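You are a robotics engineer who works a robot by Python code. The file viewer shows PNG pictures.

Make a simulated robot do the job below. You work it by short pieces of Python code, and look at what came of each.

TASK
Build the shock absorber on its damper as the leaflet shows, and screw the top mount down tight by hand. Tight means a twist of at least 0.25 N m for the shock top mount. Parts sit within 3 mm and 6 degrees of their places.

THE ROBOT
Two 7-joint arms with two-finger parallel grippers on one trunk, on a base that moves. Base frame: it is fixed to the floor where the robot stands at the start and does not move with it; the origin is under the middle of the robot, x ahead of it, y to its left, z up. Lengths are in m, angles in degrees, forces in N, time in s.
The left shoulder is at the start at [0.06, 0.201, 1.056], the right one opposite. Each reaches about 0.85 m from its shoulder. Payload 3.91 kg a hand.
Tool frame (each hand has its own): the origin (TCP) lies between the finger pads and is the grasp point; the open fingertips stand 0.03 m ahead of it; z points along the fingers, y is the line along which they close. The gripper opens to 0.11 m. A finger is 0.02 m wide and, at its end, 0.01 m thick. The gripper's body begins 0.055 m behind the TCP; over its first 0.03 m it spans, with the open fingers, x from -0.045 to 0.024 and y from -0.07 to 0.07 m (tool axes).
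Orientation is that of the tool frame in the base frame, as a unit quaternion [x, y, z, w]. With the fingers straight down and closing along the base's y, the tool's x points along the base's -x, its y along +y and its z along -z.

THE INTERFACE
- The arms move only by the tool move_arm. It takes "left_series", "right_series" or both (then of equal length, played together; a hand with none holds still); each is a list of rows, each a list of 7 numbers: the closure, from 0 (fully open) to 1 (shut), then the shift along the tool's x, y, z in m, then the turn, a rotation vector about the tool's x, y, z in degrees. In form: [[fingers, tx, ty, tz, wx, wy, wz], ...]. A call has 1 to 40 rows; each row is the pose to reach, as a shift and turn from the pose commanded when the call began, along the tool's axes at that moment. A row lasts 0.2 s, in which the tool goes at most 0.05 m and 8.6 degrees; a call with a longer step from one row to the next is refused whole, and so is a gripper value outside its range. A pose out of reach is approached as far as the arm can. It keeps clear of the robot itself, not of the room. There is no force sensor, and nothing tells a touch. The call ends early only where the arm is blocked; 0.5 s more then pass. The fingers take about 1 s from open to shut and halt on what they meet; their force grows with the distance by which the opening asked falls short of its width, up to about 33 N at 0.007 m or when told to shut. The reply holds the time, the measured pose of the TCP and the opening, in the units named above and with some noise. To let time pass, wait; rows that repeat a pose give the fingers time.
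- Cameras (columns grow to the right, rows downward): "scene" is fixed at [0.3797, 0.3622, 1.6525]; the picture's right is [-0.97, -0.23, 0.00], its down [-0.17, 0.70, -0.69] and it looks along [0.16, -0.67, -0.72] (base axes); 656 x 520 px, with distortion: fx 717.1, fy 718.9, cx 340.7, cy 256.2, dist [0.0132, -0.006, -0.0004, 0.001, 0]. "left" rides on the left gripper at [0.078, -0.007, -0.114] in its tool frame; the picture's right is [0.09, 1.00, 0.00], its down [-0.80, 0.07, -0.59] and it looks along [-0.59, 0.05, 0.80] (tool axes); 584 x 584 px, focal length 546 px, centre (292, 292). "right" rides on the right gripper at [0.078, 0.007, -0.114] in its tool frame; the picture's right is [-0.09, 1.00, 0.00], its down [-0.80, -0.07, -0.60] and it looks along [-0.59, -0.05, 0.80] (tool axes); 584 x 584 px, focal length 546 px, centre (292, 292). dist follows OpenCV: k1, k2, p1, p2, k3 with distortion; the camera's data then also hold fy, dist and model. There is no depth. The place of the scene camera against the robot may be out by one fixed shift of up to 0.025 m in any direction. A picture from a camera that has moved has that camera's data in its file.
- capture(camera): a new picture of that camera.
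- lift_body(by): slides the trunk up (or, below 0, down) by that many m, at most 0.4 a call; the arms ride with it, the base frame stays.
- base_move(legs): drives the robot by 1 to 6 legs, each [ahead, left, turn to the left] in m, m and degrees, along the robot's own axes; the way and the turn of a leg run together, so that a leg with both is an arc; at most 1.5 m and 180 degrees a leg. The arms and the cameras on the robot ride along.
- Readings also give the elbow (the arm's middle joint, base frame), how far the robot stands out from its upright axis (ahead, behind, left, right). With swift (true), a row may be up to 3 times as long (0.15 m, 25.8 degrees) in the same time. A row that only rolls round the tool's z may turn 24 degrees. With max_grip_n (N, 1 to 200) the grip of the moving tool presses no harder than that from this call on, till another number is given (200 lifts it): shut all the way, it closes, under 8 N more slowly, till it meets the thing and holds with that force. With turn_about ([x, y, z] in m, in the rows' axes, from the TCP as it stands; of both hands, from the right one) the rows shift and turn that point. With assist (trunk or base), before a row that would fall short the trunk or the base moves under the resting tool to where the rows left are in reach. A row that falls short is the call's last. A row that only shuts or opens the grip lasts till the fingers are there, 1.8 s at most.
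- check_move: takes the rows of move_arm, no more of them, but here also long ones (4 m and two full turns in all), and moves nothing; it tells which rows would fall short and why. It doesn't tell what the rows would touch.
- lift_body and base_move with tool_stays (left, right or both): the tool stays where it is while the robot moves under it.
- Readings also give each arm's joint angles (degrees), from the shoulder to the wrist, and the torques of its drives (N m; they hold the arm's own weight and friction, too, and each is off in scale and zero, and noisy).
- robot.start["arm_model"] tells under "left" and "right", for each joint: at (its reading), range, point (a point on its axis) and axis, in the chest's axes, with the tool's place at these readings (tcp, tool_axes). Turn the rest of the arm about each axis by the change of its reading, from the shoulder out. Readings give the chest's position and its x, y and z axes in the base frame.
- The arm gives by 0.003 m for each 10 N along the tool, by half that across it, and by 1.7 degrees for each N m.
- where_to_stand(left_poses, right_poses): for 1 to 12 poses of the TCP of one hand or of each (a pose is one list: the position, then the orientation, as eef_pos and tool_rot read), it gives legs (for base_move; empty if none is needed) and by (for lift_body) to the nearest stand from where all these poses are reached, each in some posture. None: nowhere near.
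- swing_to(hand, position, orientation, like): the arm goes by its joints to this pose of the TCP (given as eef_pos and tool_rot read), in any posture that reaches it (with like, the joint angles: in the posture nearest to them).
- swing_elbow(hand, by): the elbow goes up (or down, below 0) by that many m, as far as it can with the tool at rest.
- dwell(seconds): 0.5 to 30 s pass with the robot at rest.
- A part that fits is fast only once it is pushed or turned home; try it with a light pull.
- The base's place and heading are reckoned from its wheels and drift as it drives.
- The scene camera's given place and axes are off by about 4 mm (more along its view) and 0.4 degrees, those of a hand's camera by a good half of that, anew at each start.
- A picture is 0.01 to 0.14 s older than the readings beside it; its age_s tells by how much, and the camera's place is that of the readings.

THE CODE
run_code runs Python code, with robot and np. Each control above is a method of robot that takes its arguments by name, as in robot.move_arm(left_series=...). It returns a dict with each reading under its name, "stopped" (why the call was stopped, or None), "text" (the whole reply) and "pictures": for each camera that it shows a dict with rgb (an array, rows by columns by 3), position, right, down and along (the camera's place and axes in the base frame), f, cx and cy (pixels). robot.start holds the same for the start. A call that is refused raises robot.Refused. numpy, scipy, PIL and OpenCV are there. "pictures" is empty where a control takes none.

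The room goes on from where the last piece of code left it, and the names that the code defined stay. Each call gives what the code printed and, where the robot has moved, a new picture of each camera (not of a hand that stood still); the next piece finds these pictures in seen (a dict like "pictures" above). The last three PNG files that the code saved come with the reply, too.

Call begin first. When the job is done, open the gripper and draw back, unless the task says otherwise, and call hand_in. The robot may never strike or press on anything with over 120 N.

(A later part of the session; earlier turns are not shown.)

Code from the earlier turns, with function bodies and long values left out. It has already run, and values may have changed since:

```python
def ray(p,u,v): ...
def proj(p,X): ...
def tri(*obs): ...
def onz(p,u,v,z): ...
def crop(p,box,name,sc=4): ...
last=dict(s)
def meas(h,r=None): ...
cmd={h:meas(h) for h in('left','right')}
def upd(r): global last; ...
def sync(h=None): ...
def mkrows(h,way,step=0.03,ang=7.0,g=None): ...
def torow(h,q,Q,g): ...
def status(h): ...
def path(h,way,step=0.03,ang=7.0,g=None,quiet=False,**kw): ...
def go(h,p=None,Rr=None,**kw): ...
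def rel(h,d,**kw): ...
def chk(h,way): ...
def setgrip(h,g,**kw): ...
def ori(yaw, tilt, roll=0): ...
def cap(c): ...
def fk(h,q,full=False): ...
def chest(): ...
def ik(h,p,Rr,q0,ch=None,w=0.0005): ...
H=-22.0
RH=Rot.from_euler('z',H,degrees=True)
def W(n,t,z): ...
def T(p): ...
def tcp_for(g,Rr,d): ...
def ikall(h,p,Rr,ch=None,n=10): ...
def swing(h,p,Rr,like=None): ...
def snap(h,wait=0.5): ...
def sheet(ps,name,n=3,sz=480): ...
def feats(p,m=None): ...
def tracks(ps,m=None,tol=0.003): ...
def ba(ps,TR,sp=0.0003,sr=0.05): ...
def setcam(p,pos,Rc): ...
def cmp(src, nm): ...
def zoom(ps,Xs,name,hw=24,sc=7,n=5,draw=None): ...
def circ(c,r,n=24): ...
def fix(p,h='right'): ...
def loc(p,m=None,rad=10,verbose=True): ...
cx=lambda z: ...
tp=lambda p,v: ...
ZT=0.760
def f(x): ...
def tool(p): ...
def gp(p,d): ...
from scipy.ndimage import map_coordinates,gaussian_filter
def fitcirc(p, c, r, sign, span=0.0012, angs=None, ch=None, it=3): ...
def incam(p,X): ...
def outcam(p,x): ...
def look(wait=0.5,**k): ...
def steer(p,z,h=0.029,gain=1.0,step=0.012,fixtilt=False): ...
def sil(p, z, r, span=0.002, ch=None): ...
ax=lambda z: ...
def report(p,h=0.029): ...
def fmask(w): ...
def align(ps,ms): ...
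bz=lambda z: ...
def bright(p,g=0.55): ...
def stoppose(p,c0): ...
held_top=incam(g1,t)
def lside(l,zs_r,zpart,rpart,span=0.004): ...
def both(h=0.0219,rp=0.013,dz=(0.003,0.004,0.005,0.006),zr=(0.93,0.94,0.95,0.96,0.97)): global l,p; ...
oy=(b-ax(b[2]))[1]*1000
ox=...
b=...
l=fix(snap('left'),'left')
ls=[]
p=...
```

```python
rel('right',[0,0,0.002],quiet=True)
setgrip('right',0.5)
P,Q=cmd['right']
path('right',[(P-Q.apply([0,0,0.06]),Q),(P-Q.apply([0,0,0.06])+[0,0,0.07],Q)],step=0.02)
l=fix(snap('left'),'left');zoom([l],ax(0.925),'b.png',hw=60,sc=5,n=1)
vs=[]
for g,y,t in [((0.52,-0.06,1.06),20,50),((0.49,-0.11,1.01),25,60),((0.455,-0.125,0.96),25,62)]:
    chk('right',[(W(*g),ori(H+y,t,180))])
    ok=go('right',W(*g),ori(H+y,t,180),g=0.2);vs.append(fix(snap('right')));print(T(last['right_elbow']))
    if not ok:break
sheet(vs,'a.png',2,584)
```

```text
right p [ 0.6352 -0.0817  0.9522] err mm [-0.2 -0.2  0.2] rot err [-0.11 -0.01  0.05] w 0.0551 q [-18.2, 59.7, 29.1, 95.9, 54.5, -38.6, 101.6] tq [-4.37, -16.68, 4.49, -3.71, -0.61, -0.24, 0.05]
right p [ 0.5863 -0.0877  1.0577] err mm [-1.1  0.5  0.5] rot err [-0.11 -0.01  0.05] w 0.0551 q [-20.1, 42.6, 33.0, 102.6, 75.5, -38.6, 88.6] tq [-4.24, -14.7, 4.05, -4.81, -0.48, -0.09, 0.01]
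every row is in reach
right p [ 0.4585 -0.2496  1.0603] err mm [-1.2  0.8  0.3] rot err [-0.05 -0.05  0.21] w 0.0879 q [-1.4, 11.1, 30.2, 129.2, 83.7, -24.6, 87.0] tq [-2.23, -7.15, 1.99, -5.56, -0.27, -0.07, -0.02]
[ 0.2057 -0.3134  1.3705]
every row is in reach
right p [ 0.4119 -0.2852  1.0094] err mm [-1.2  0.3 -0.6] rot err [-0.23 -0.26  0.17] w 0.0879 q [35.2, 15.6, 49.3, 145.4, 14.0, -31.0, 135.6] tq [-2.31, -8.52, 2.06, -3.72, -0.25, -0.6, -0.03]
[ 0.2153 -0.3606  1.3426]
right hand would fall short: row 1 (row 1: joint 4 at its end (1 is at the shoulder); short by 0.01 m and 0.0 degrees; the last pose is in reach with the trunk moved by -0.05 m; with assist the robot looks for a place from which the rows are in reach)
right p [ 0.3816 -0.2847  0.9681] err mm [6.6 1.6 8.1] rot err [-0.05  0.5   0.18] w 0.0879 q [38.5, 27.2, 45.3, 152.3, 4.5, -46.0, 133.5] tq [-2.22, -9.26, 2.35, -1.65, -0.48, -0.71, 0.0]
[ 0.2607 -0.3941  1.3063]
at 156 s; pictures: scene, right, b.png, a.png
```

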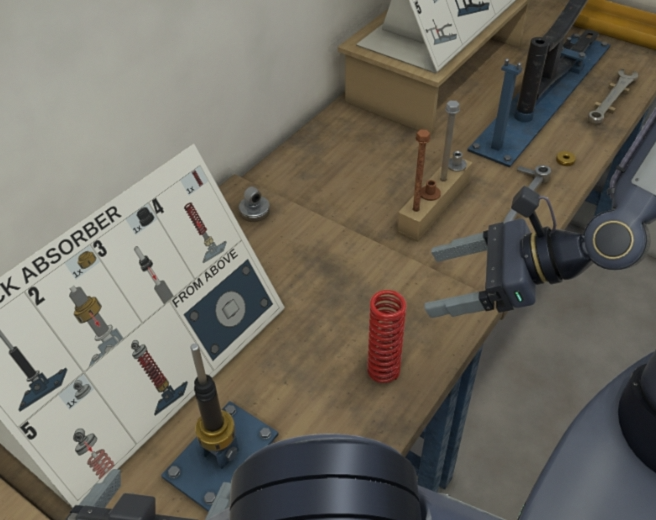

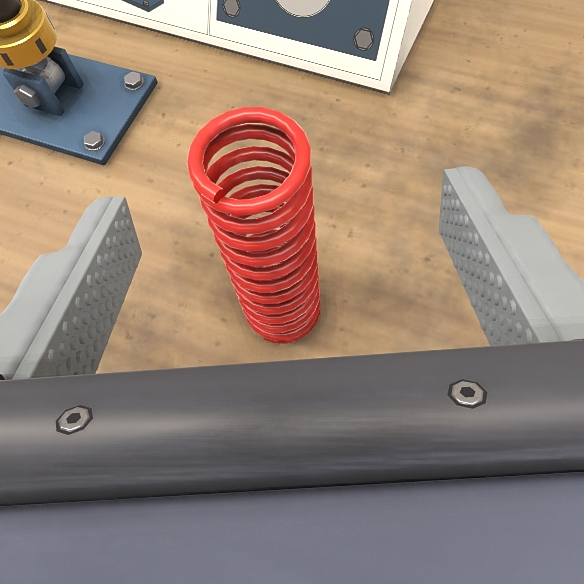

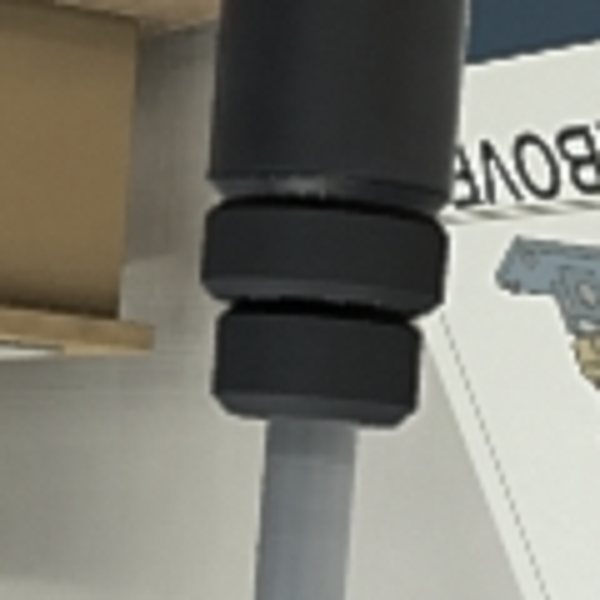

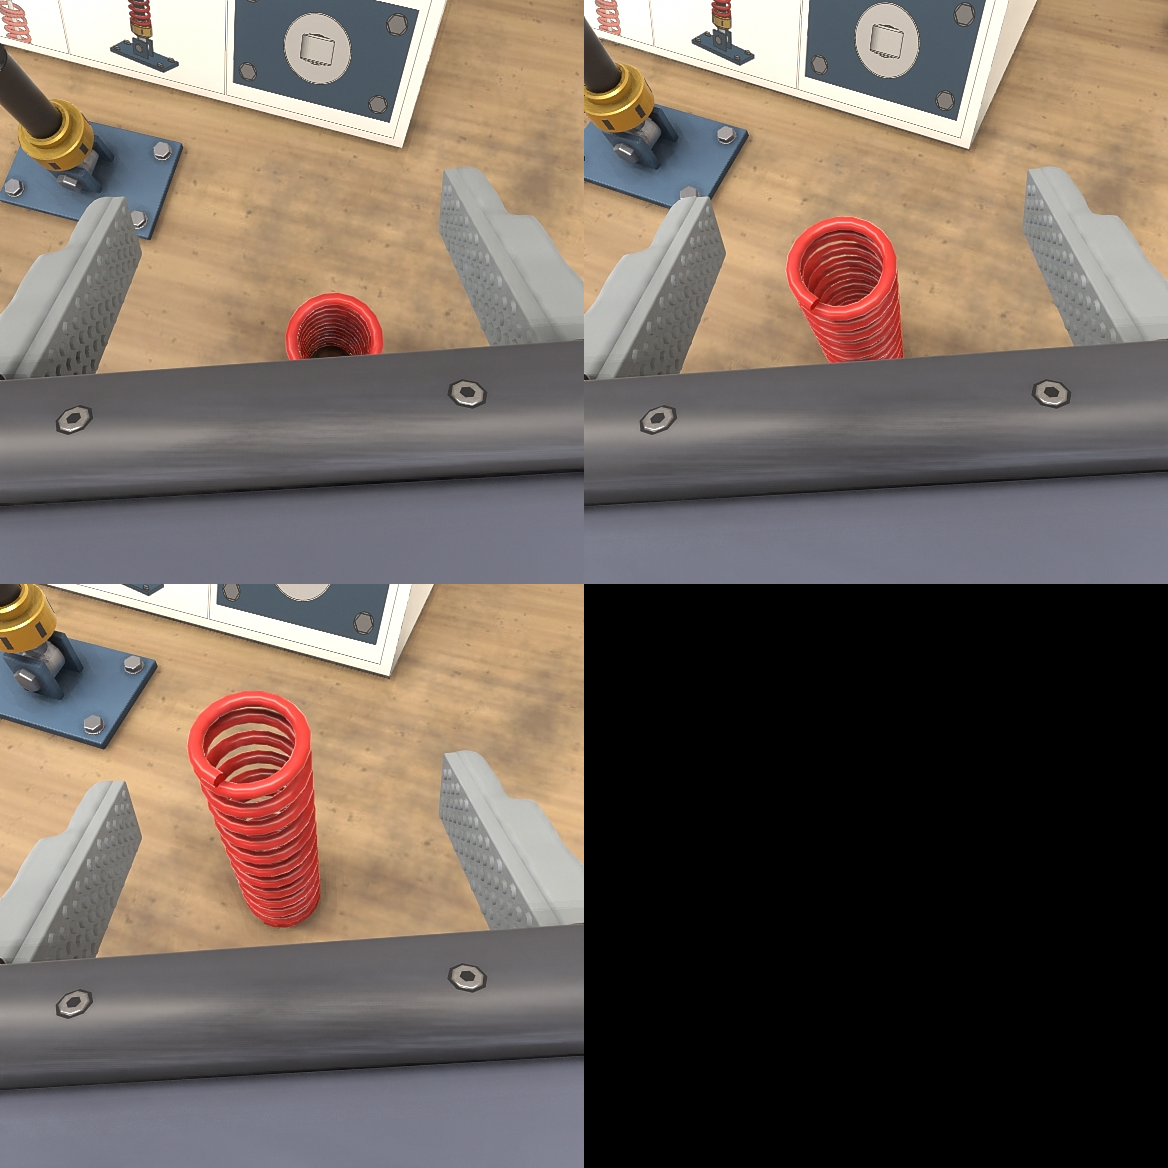

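```python
print(last['text'][:300])
vs2=align(vs,[fmask(0.088)]*3)
SP,e=tri((vs2[0],334,340),(vs2[1],841.5-584,267),(vs2[2],249.5,160));print(SP,T(SP),e)
sz=lambda z:np.array([SP[0],SP[1],z])
zoom(vs2[1:],sz(0.87),'a.png',hw=135,sc=3,n=2,draw=np.r_[circ(SP,0.0235),circ(SP,0.0175),circ(sz(ZT+0.003),0.0235)])
rel('right',[0.02,0,0.03])
```

```text
taken
[(0, 1, 146), (0, 2, 101), (1, 2, 133)] med mm 0.0668994751522796
[[-0.4  0.1 -0.2  0.5  0.8 -0.4]
 [-0.8 -0.2  0.3 -0.9  0.7  0.4]
 [ 1.3  0.1 -0.   1.9 -1.  -0.1]]
[ 0.4587 -0.2634  0.9138] [ 0.524  -0.0724  0.9138] [0.0, 0.0001, 0.0]
right p [ 0.4023 -0.2855  0.998 ] err mm [7.3 0.8 8. ] rot err [0.05 0.09 0.24] w 0.0879 q [37.5, 19.6, 49.3, 148.1, 9.4, -37.0, 136.2] tq [-1.67, -8.7, 2.61, -2.93, -0.47, -0.62, 0.05]
at 157 s; pictures: scene, right, a.png
```

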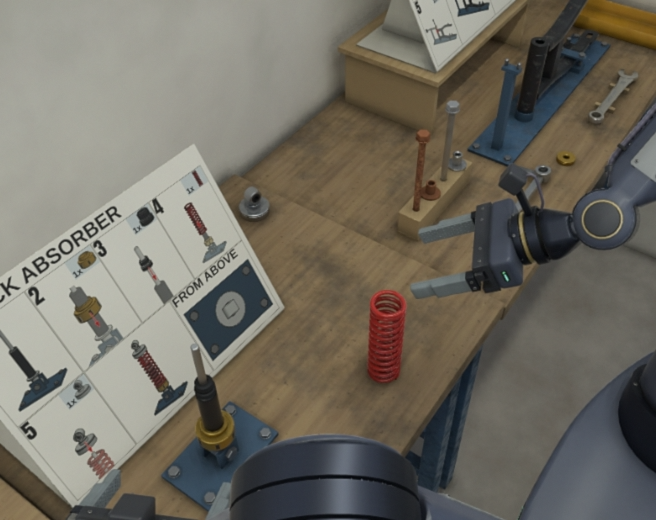

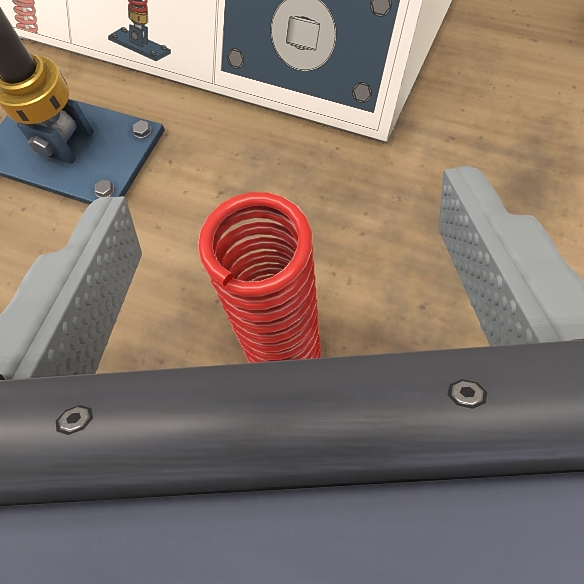

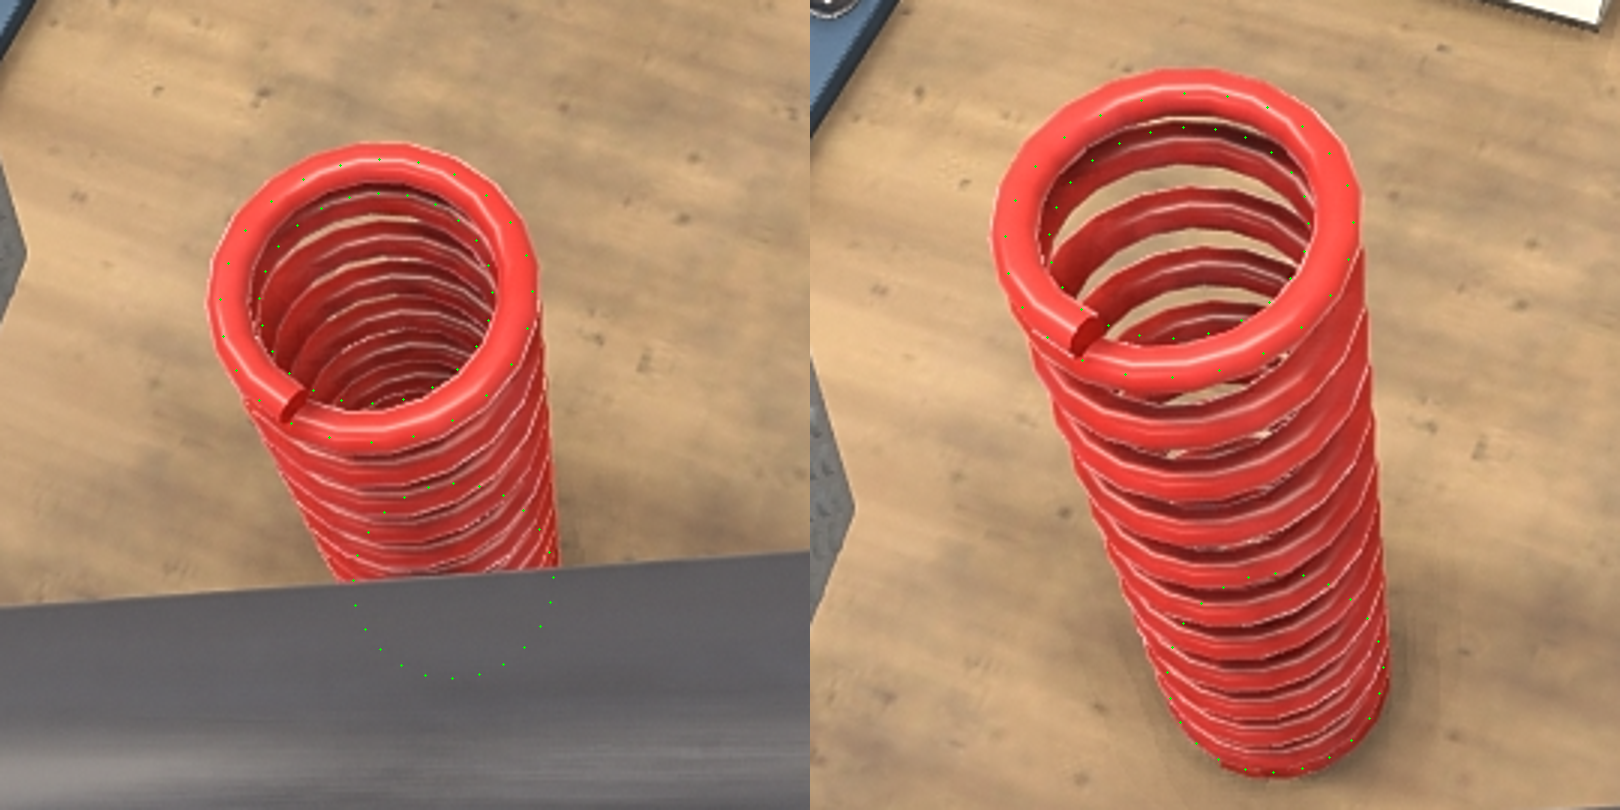

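```python
cmd['right']=(cmd['right'][0]+[0.0068,0.001,0.008],cmd['right'][1])
Rs=ori(H+15,60,180);DS=0.012;bias=np.array([0.001,-0.003,-0.001])
way=[(tcp_for(sz(0.96)+bias,Rs,DS),Rs)]
chk('right',way+[(tcp_for(sz(0.865),Rs,DS),Rs)])
path('right',way)
p=fix(snap('right'));vs3=align(vs+[p],[fmask(0.088)]*4);p=vs3[-1]
print(T(gp(p,DS)-sz(0.865))*1000)
zoom([p],sz(0.90),'a.png',hw=135,sc=3,n=2,draw=np.r_[circ(SP,0.025),circ(SP,0.0185),circ(sz(ZT+0.003),0.025)])
```

```text
every row is in reach
right p [ 0.4491 -0.2652  0.9634] err mm [-0.3 -0.1 -1.6] rot err [-0.11  0.05  0.32] w 0.0879 q [15.5, 38.1, 40.4, 141.0, 29.7, -58.6, 127.1] tq [-2.79, -11.31, 3.4, -1.8, -0.6, -0.52, -0.03]
[(0, 1, 146), (0, 2, 101), (0, 3, 116), (1, 2, 133), (1, 3, 154), (2, 3, 96)] med mm 0.07434876158701896
[[-0.2  0.3 -0.5  0.4  1.3 -0.2]
 [-0.5  0.   0.2 -1.1  1.3  0.4]
 [ 1.5  0.3 -0.3  1.8 -0.9  0. ]
 [-0.8 -0.5  0.6  1.  -1.6 -0.2]]
[-0.4779 -1.9349 93.9378]
at 158 s; pictures: scene, right, a.png
```

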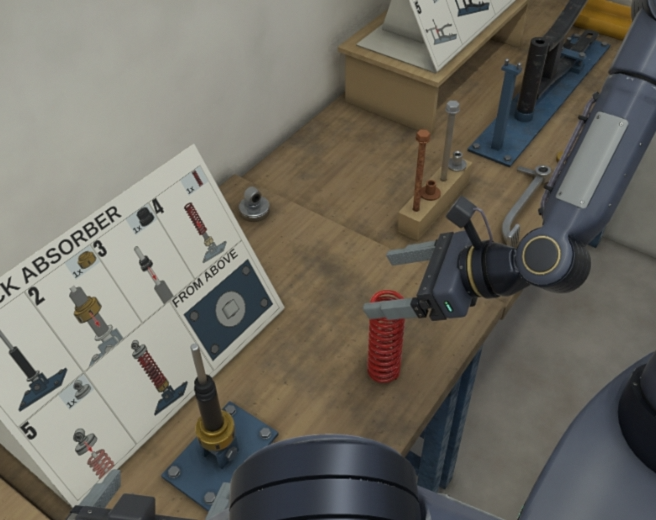

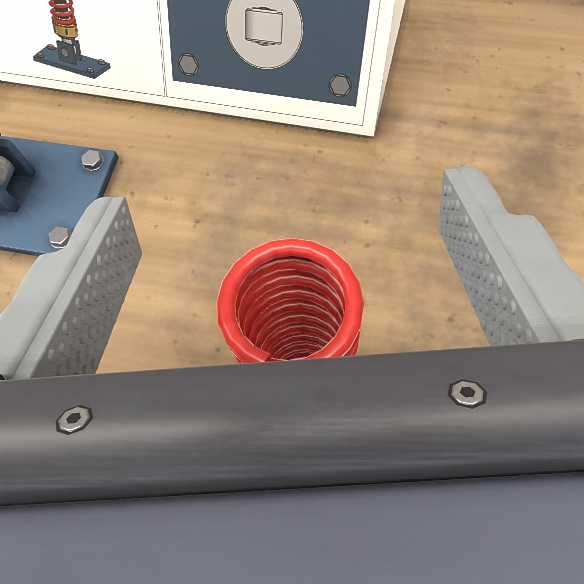

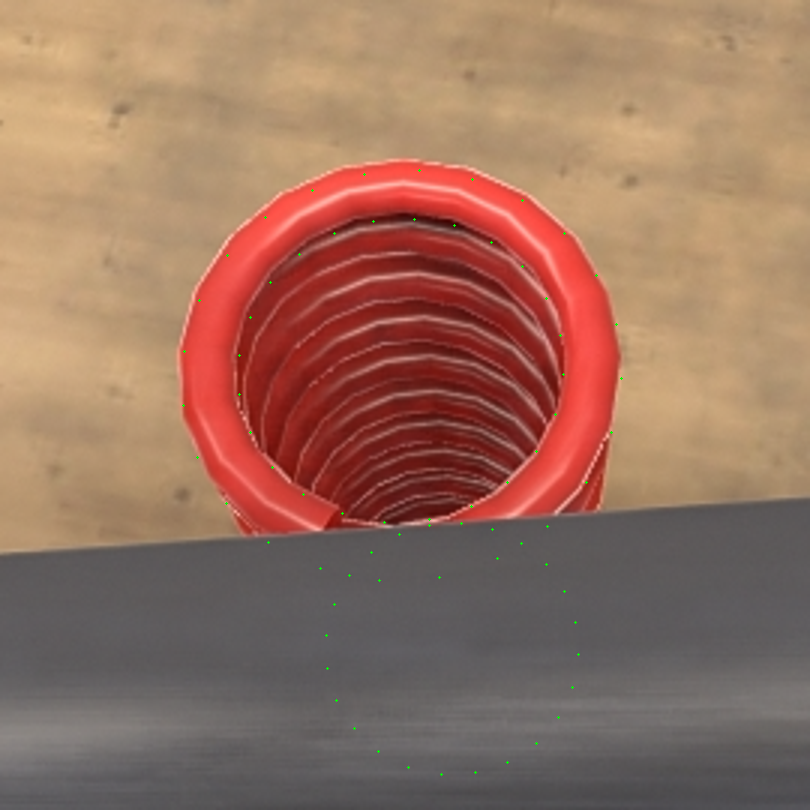

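```python
d=sz(0.878)-gp(p,DS)
path('right',[(cmd['right'][0]+[d[0],d[1],0],Rs),(cmd['right'][0]+d,Rs)],step=0.012)
p=fix(snap('right'));pre=p
print(T(gp(p,DS)-sz(0.878))*1000,np.degrees((tool(p)[1]*Rs.inv()).as_rotvec()))
def sil2(p,c,r,span=0.003):
    # outline of a red vertical cylinder about point c: outermost red sample either side
    g=p['rgb'].astype(float);red=(g[...,0]-1.0*g[...,1])/(g[...,0]+10);v=(c-p['position'])*[1,1,0];v/=np.linalg.norm(v);u=np.array([-v[1],v[0],0]);out=[]
    for sg in(1,-1):
        ts=np.linspace(-span,span,121);best=[]
        for dz in np.linspace(-0.008,0.008,17):
            uv=proj(p,c+[0,0,dz]+np.outer(sg*(r+ts),u));val=map_coordinates(red,[uv[:,1],uv[:,0]],order=1)>0.4
            if val.any(): best.append(ts[np.where(val)[0].max()])
        out.append(sg*(r+max(best)) if best else np.nan)
    return round((out[0]+out[1])*500,2),round((out[0]-out[1])*1000,2)
for z in(0.9,0.88,0.86,0.84): print(z,sil2(p,sz(z),0.025))
zoom([p],sz(0.88),'a.png',hw=190,sc=3,n=2,draw=np.r_[circ(SP,0.025),circ(SP,0.0185),circ(sz(ZT+0.003),0.025)])
```

```text
right p [ 0.4515 -0.2647  0.8844] err mm [ 0.9 -1.2  0.3] rot err [-0.15  0.15  0.16] w 0.0879 q [16.7, 57.3, 31.2, 138.9, 13.4, -71.6, 129.5] tq [-4.1, -13.34, 3.55, 0.39, -0.64, -0.64, 0.03]
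[-1.5965 -0.4066  2.6725] [-0.1109  0.1256  0.2252]
0.9 (np.float64(0.43), np.float64(53.65))
0.88 (np.float64(0.3), np.float64(53.6))
0.86 (np.float64(0.28), np.float64(53.65))
0.84 (np.float64(0.1), np.float64(53.5))
at 161 s; pictures: scene, right, a.png
```

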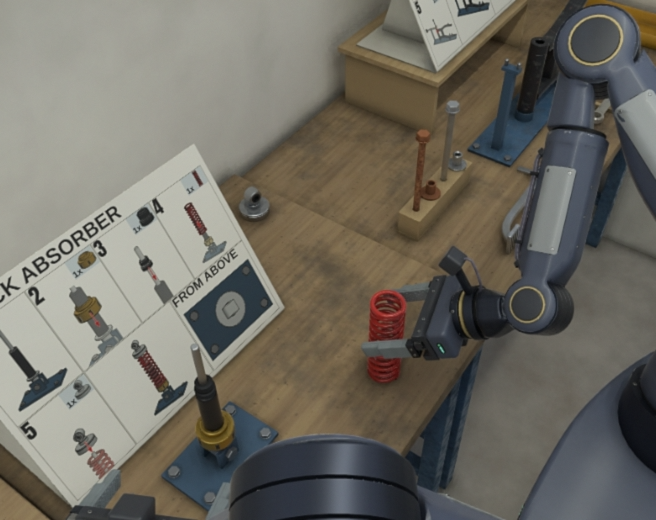

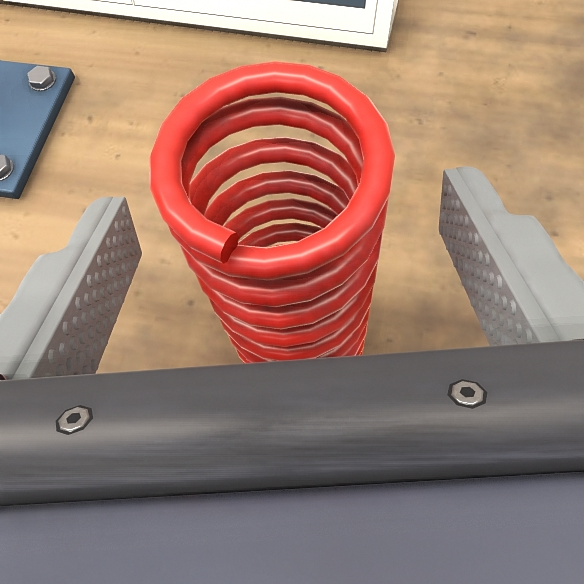

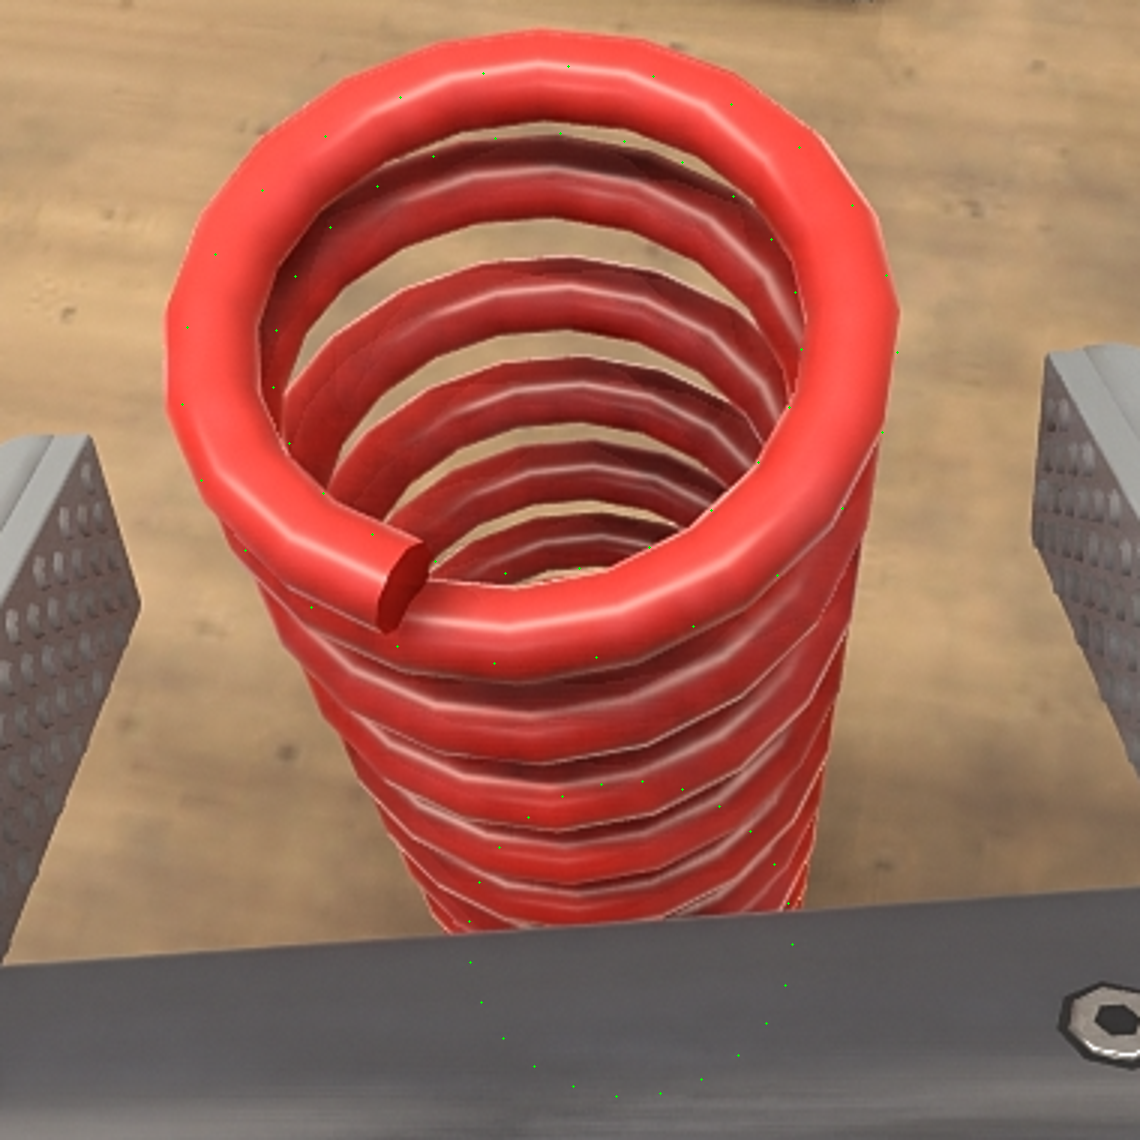

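```python
rel('right',RH.apply([0.001,0.0005,0]),quiet=True)
setgrip('right',0.46)
setgrip('right',1.0,max_grip_n=20)
g1=fix(snap('right'))
for z in(0.9,0.88,0.86,0.84): print(z,sil2(g1,sz(z),0.025))
rel('right',[0,0,0.03],step=0.008)
g2=fix(snap('right'))
sheet([g1,g2],'a.png',2,584)
```

```text
right p [ 0.4521 -0.2652  0.8842] err mm [ 0.4 -1.8  0.1] rot err [-0.18  0.56  0.26] w 0.059 q [16.5, 56.9, 31.4, 138.6, 14.2, -70.8, 129.2] tq [-3.82, -13.27, 3.7, 0.26, -0.61, -0.53, -0.02]
right p [ 0.4515 -0.265   0.8844] err mm [-0.2 -1.6  0.3] rot err [-0.04  0.3   0.22] w 0.0493 q [16.7, 57.1, 31.3, 138.6, 13.7, -70.9, 129.4] tq [-3.63, -13.52, 3.9, -0.14, -0.98, -0.85, 0.03]
0.9 (np.float64(0.63), np.float64(53.45))
0.88 (np.float64(0.47), np.float64(54.85))
0.86 (np.float64(-0.43), np.float64(54.95))
0.84 (np.float64(0.23), np.float64(53.05))
right p [ 0.4514 -0.2651  0.9158] err mm [-0.3 -1.7  1.7] rot err [-0.03  0.4   0.21] w 0.0493 q [16.2, 50.2, 35.2, 140.0, 19.9, -66.8, 128.5] tq [-4.26, -13.06, 4.34, -1.2, -1.2, -1.01, -0.01]
at 166 s; pictures: scene, right, a.png
```

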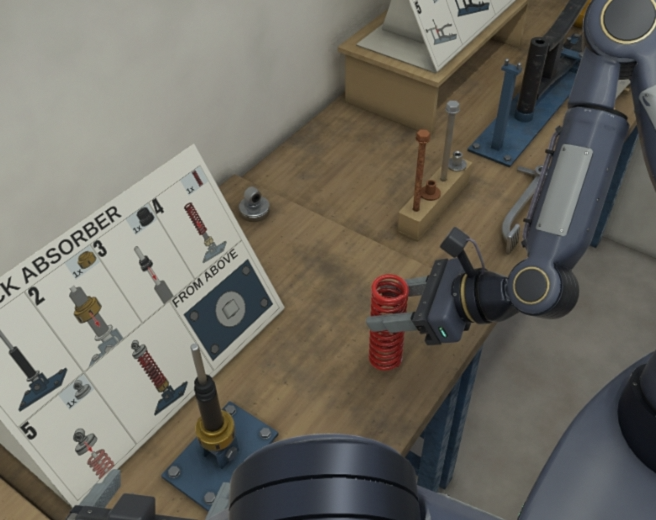

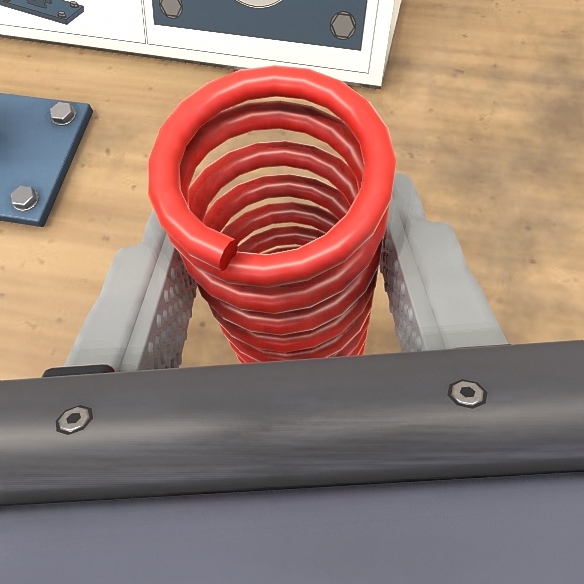

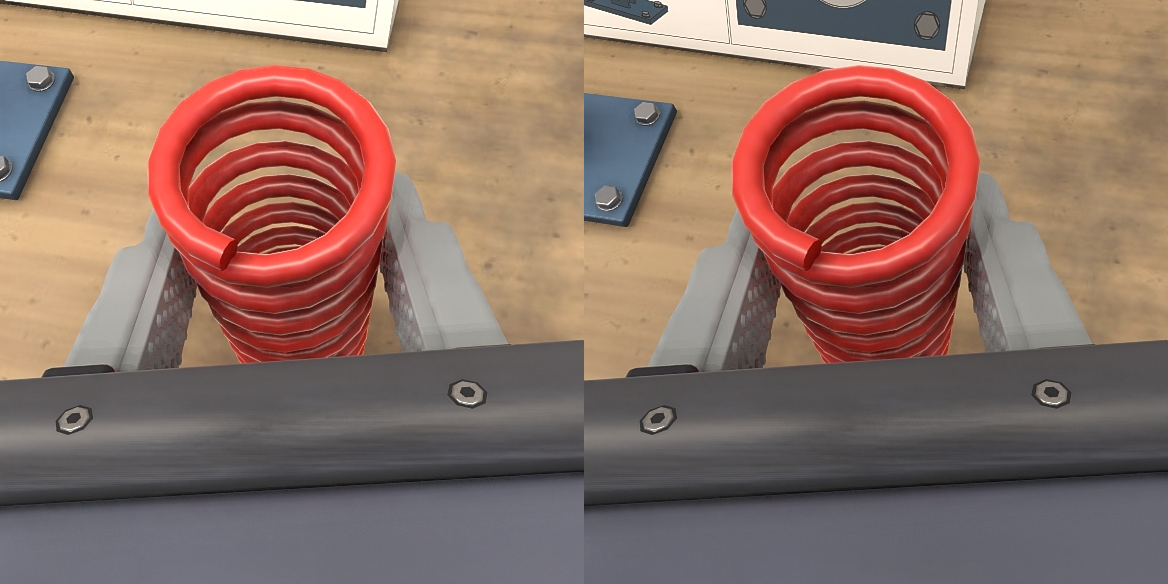

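```python
g1a=align(vs+[g1],[fmask(0.088)]*3+[fmask(0.049)])[-1]
held_top=incam(g1a,sz(0.92));held_ax=g1a['Rc'].inv().apply([0,0,1.0])
print(T(gp(g1a,DS)-sz(0.878))*1000)
Rs2=ori(H+30,60,180)
way=[(cmd['right'][0]+[0.01,0,0.25],Rs),(tcp_for(ax(1.155)+[0.002,-0.0035,0],Rs2,DS),Rs2)]
chk('right',way+[(tcp_for(ax(0.955),Rs2,DS),Rs2)])
rel('left',[0,0,0.08],quiet=True)
path('right',way,step=0.025)
p=look();report(p,0.16)
l=fix(snap('left',0),'left')
zoom([l],ax(1.03),'a.png',hw=100,sc=5,n=1)
```

```text
[(0, 1, 146), (0, 2, 101), (0, 3, 47), (1, 2, 133), (1, 3, 38), (2, 3, 54)] med mm 0.06883009508511213
[[-0.5  0.4 -0.1  0.3  0.9 -0.3]
 [-0.9 -0.   0.4 -1.   0.8  0.5]
 [ 1.2  0.3  0.1  1.8 -1.  -0. ]
 [ 0.2 -0.6 -0.6  1.7  0.2 -0.2]]
[0.9383 0.0179 0.8646]
every row is in reach
right p [ 0.6426 -0.0805  1.1598] err mm [ 0.8 -0.2 -1.2] rot err [-0.23  0.07 -0.05] w 0.0493 q [-17.0, 45.1, 45.3, 85.3, 84.8, -44.9, 67.6] tq [-4.83, -18.07, 5.57, -6.83, -1.01, 0.52, -0.01]
loc 11 in 11 med 0.12 d mm [1.  0.1 0.5] deg [ 0.06 -0.09 -0.14]
bottom off mm [ 0.19 -2.08] z 1.0378 top off [-0.72 -2.57] tilt deg [-0.32 -0.18]
at 173 s; pictures: scene, right, left, a.png
```

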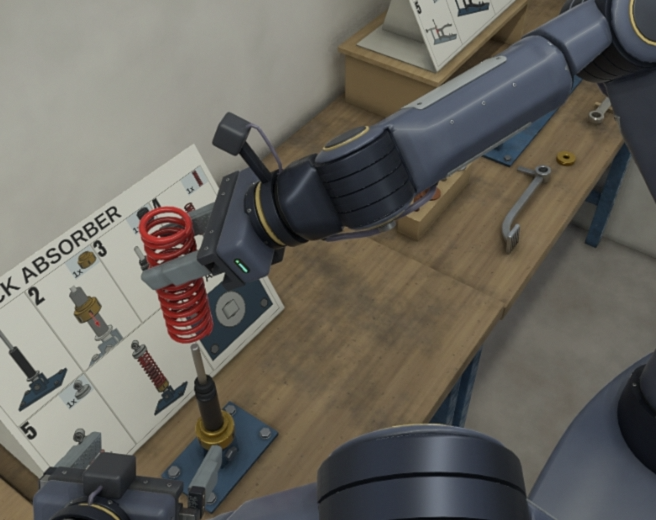

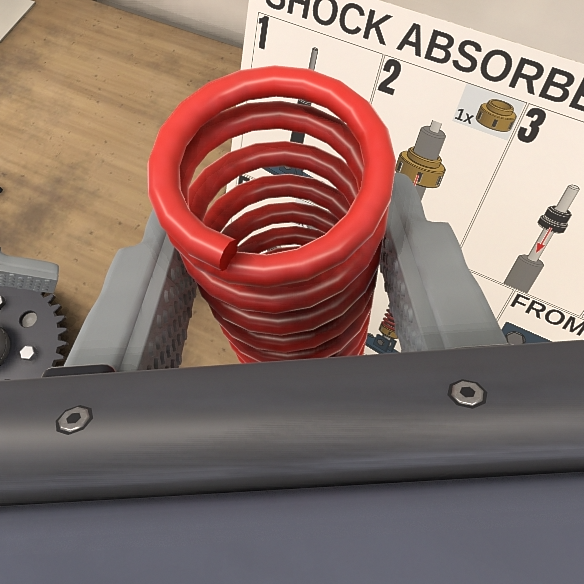

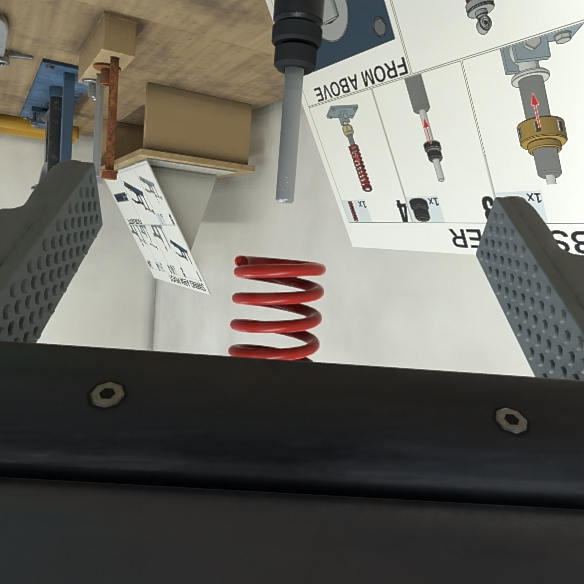

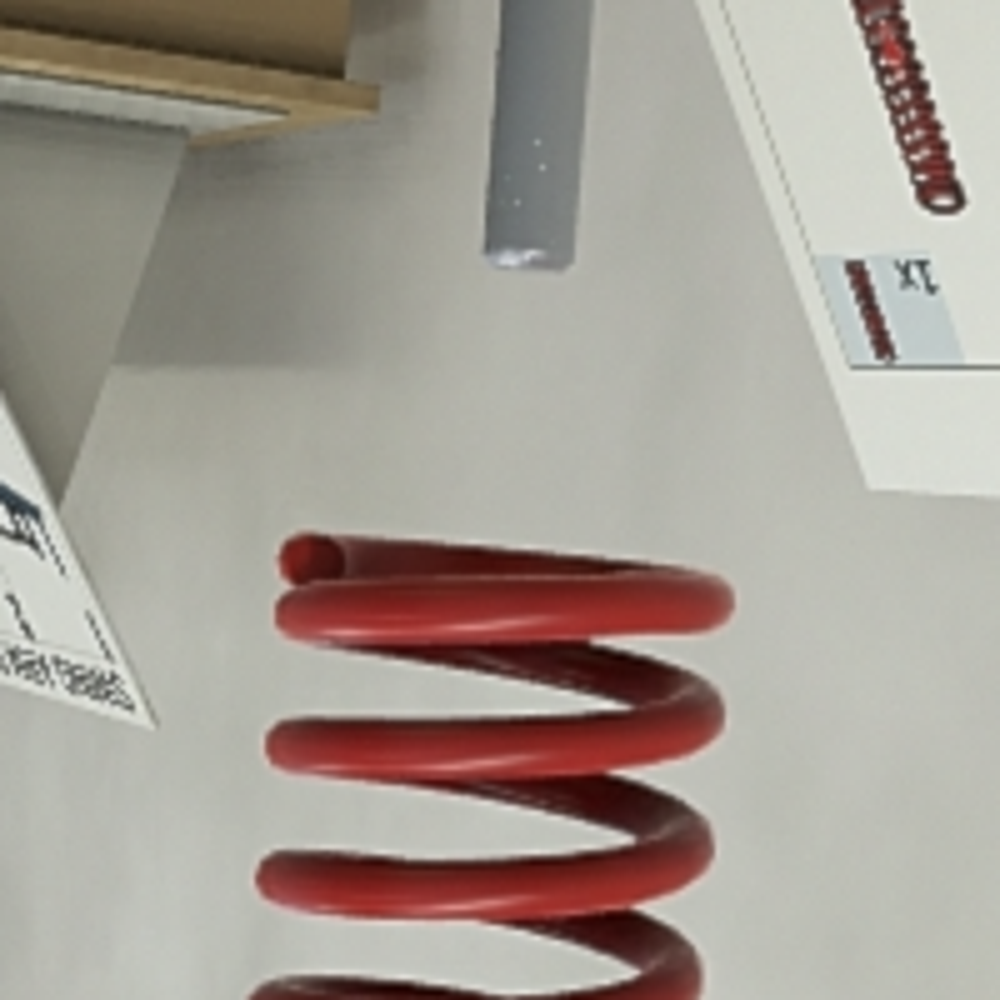

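```python
rel('right',[0,0.0021,0],quiet=True)
rel('right',[0,0,-0.09],step=0.012)
p=look();b,t,a=report(p,0.16)
l=fix(snap('left',0),'left');zoom([l],ax(0.97),'b.png',hw=100,sc=4,n=1)
off_=(b-ax(b[2]))[:2]
if np.abs(off_).max()<0.003:
    rel('right',[0,-off_[1],0],quiet=True)
    rel('right',[0,0,0.856-b[2]],step=0.008)
    rel('left',[0,0,-0.13],quiet=True)
    p=look();b,t,a=report(p,0.16)
    l=fix(snap('left',0),'left');zoom([l],ax(0.86),'a.png',hw=80,sc=6,n=1)
```

```text
right p [ 0.641  -0.0798  1.0711] err mm [-0.8 -1.6  0.1] rot err [-0.23  0.07 -0.05] w 0.0493 q [-16.1, 51.0, 39.9, 93.3, 66.5, -42.0, 86.8] tq [-4.83, -18.81, 5.67, -5.77, -1.03, 0.14, -0.02]
loc 36 in 35 med 0.11 d mm [ 0.  -0.1  0.2] deg [-0.05  0.02  0.01]
bottom off mm [-0.89  0.65] z 0.9478 top off [-1.88  0.39] tilt deg [-0.35 -0.09]
right p [ 0.6412 -0.0782  0.9795] err mm [-0.6  0.6  0.3] rot err [-0.32  0.06 -0.1 ] w 0.0493 q [-13.6, 61.0, 37.1, 96.8, 47.3, -44.5, 101.7] tq [-4.66, -19.8, 5.99, -4.32, -1.21, -0.29, 0.06]
loc 57 in 44 med 0.31 d mm [ 1.3 -1.  -0.9] deg [0.05 0.01 0.09]
bottom off mm [-0.01 -0.07] z 0.8553 top off [-0.96 -0.51] tilt deg [-0.34 -0.15]
at 182 s; pictures: scene, right, left, b.png, a.png
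```

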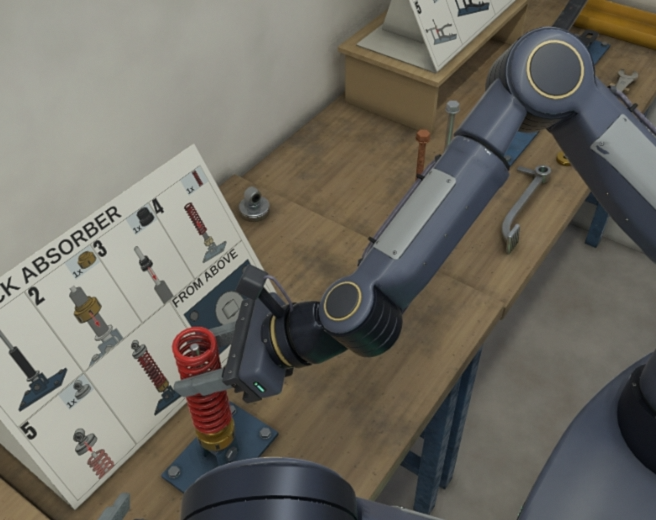

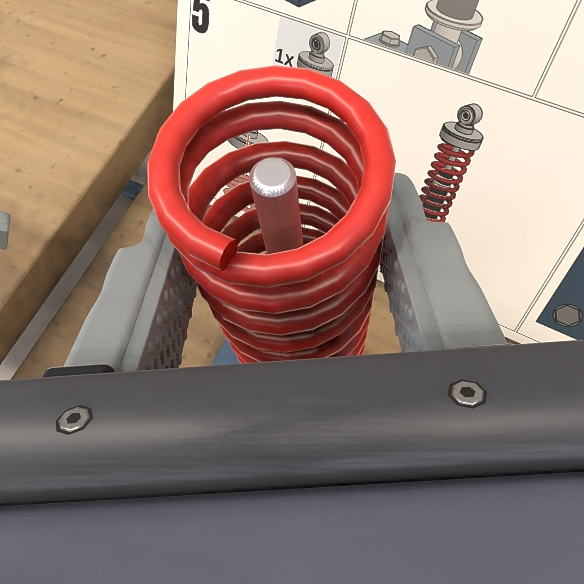

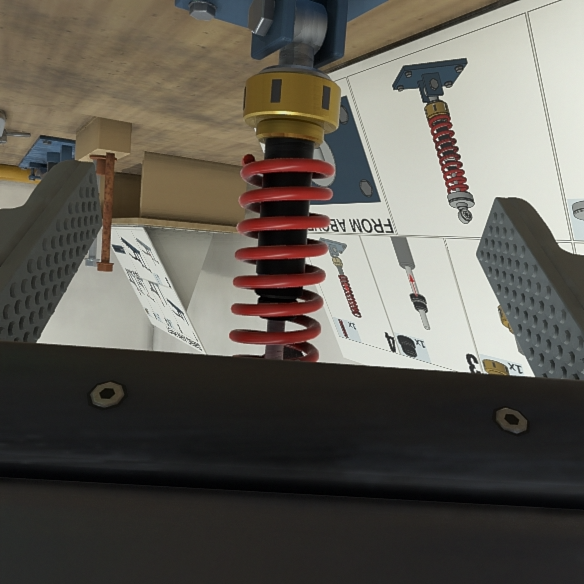

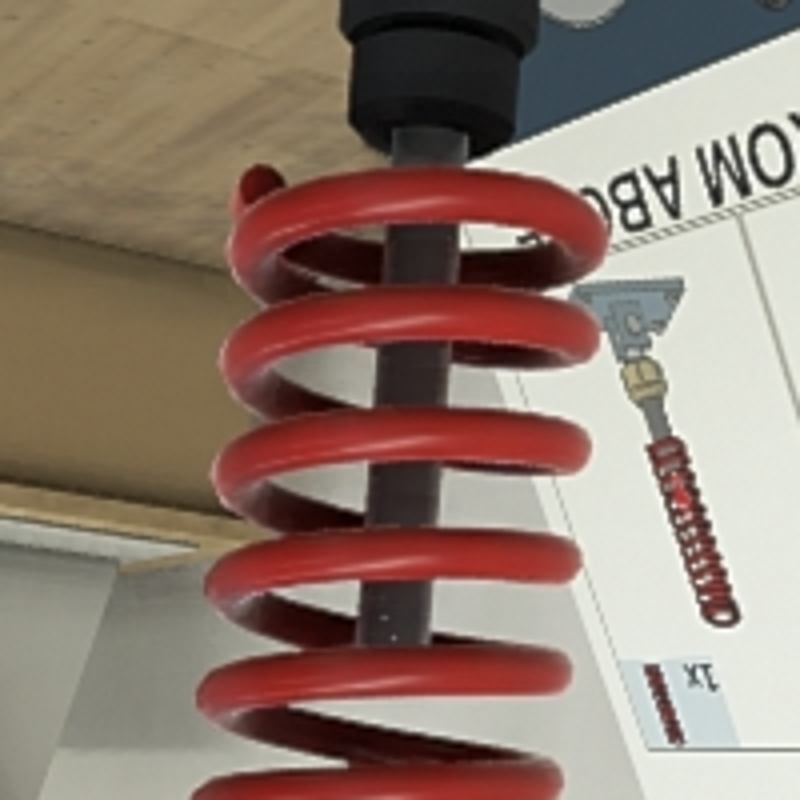

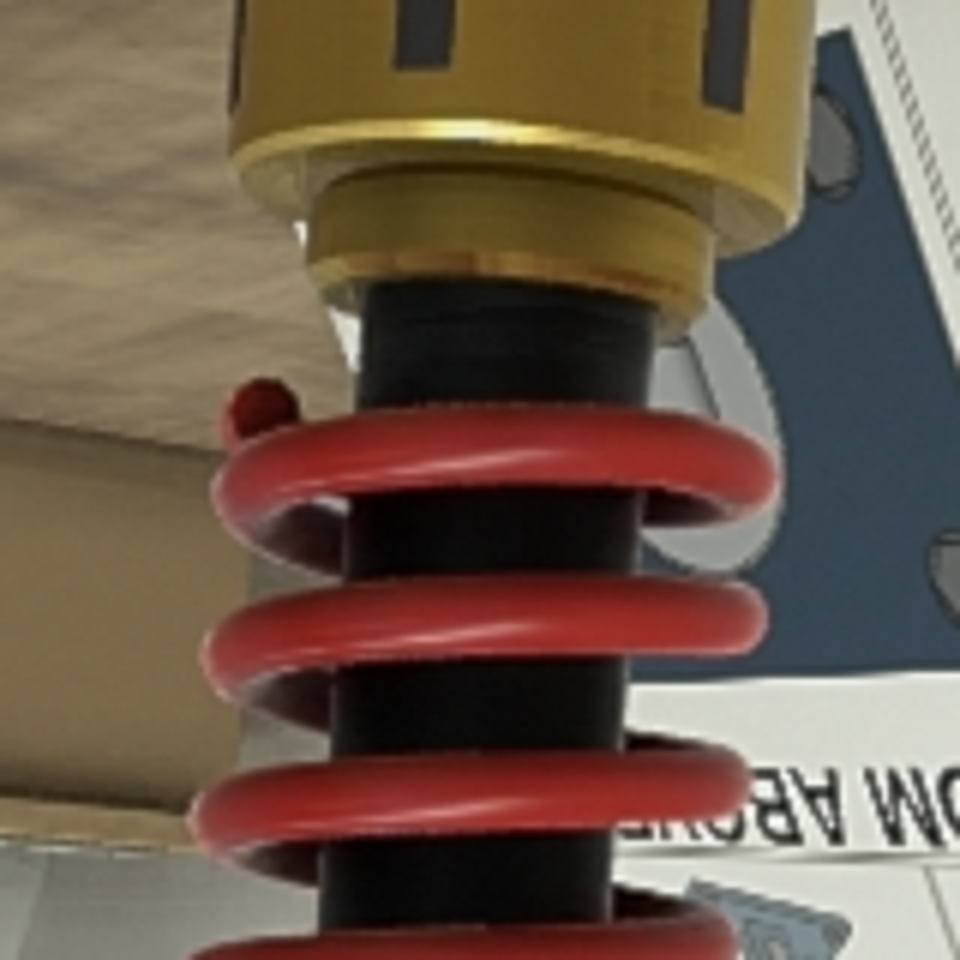

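```python
ls=[]
for dz in(0.014,0.004,0.002,0.0015):
    rel('right',[0,0,-dz],step=0.002)
    p=look();report(p,0.16)
    ls.append(fix(snap('left',0),'left'))
zoom(ls,ax(0.845),'a.png',hw=56,sc=6,n=2)
```

```text
right p [ 0.6414 -0.0797  0.9655] err mm [-0.4 -0.9  0.3] rot err [-0.32  0.06 -0.1 ] w 0.0493 q [-13.0, 62.6, 36.8, 97.1, 44.6, -45.1, 103.4] tq [-5.41, -19.25, 6.06, -4.4, -1.16, -0.44, 0.04]
loc 46 in 34 med 0.26 d mm [ 0.2 -0.4 -1.4] deg [-0.05 -0.05  0.04]
bottom off mm [-0.15 -0.1 ] z 0.8419 top off [-1.24 -0.43] tilt deg [-0.39 -0.12]
right p [ 0.6404 -0.0801  0.9616] err mm [-1.4 -1.3  0.4] rot err [-0.23  0.12 -0.05] w 0.0493 q [-12.8, 63.2, 36.7, 97.0, 43.9, -45.1, 103.8] tq [-4.52, -17.86, 5.57, -4.31, -0.97, -0.37, -0.04]
loc 42 in 35 med 0.24 d mm [-0.2 -0.3 -1.3] deg [0.02 0.01 0.03]
bottom off mm [-0.08 -0.75] z 0.8377 top off [-0.64 -1.26] tilt deg [-0.2  -0.18]
right p [ 0.64   -0.0803  0.9616] err mm [-1.8 -1.5  2.4] rot err [ 0.03  0.08 -0.03] w 0.0493 q [-12.7, 63.2, 36.7, 97.0, 43.7, -45.0, 104.0] tq [-3.62, -15.18, 4.11, -2.51, -0.39, -0.33, -0.02]
loc 52 in 42 med 0.27 d mm [ 0.7  0.1 -0.9] deg [0.06 0.02 0.07]
bottom off mm [ 0.21 -0.47] z 0.8376 top off [-0.91 -1.32] tilt deg [-0.4 -0.3]
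right p [ 0.6402 -0.08    0.9616] err mm [-1.6 -1.2  3.9] rot err [-0.18  0.23 -0.15] w 0.0493 q [-12.8, 63.3, 36.7, 96.8, 43.9, -45.0, 103.8] tq [-4.12, -13.96, 3.6, -2.15, -0.3, -0.03, 0.03]
loc 47 in 38 med 0.19 d mm [ 0.8  0.3 -0.8] deg [0.05 0.04 0.04]
bottom off mm [ 0.38 -0.32] z 0.8376 top off [-0.62 -0.97] tilt deg [-0.36 -0.24]
at 187 s; pictures: scene, right, a.png
```

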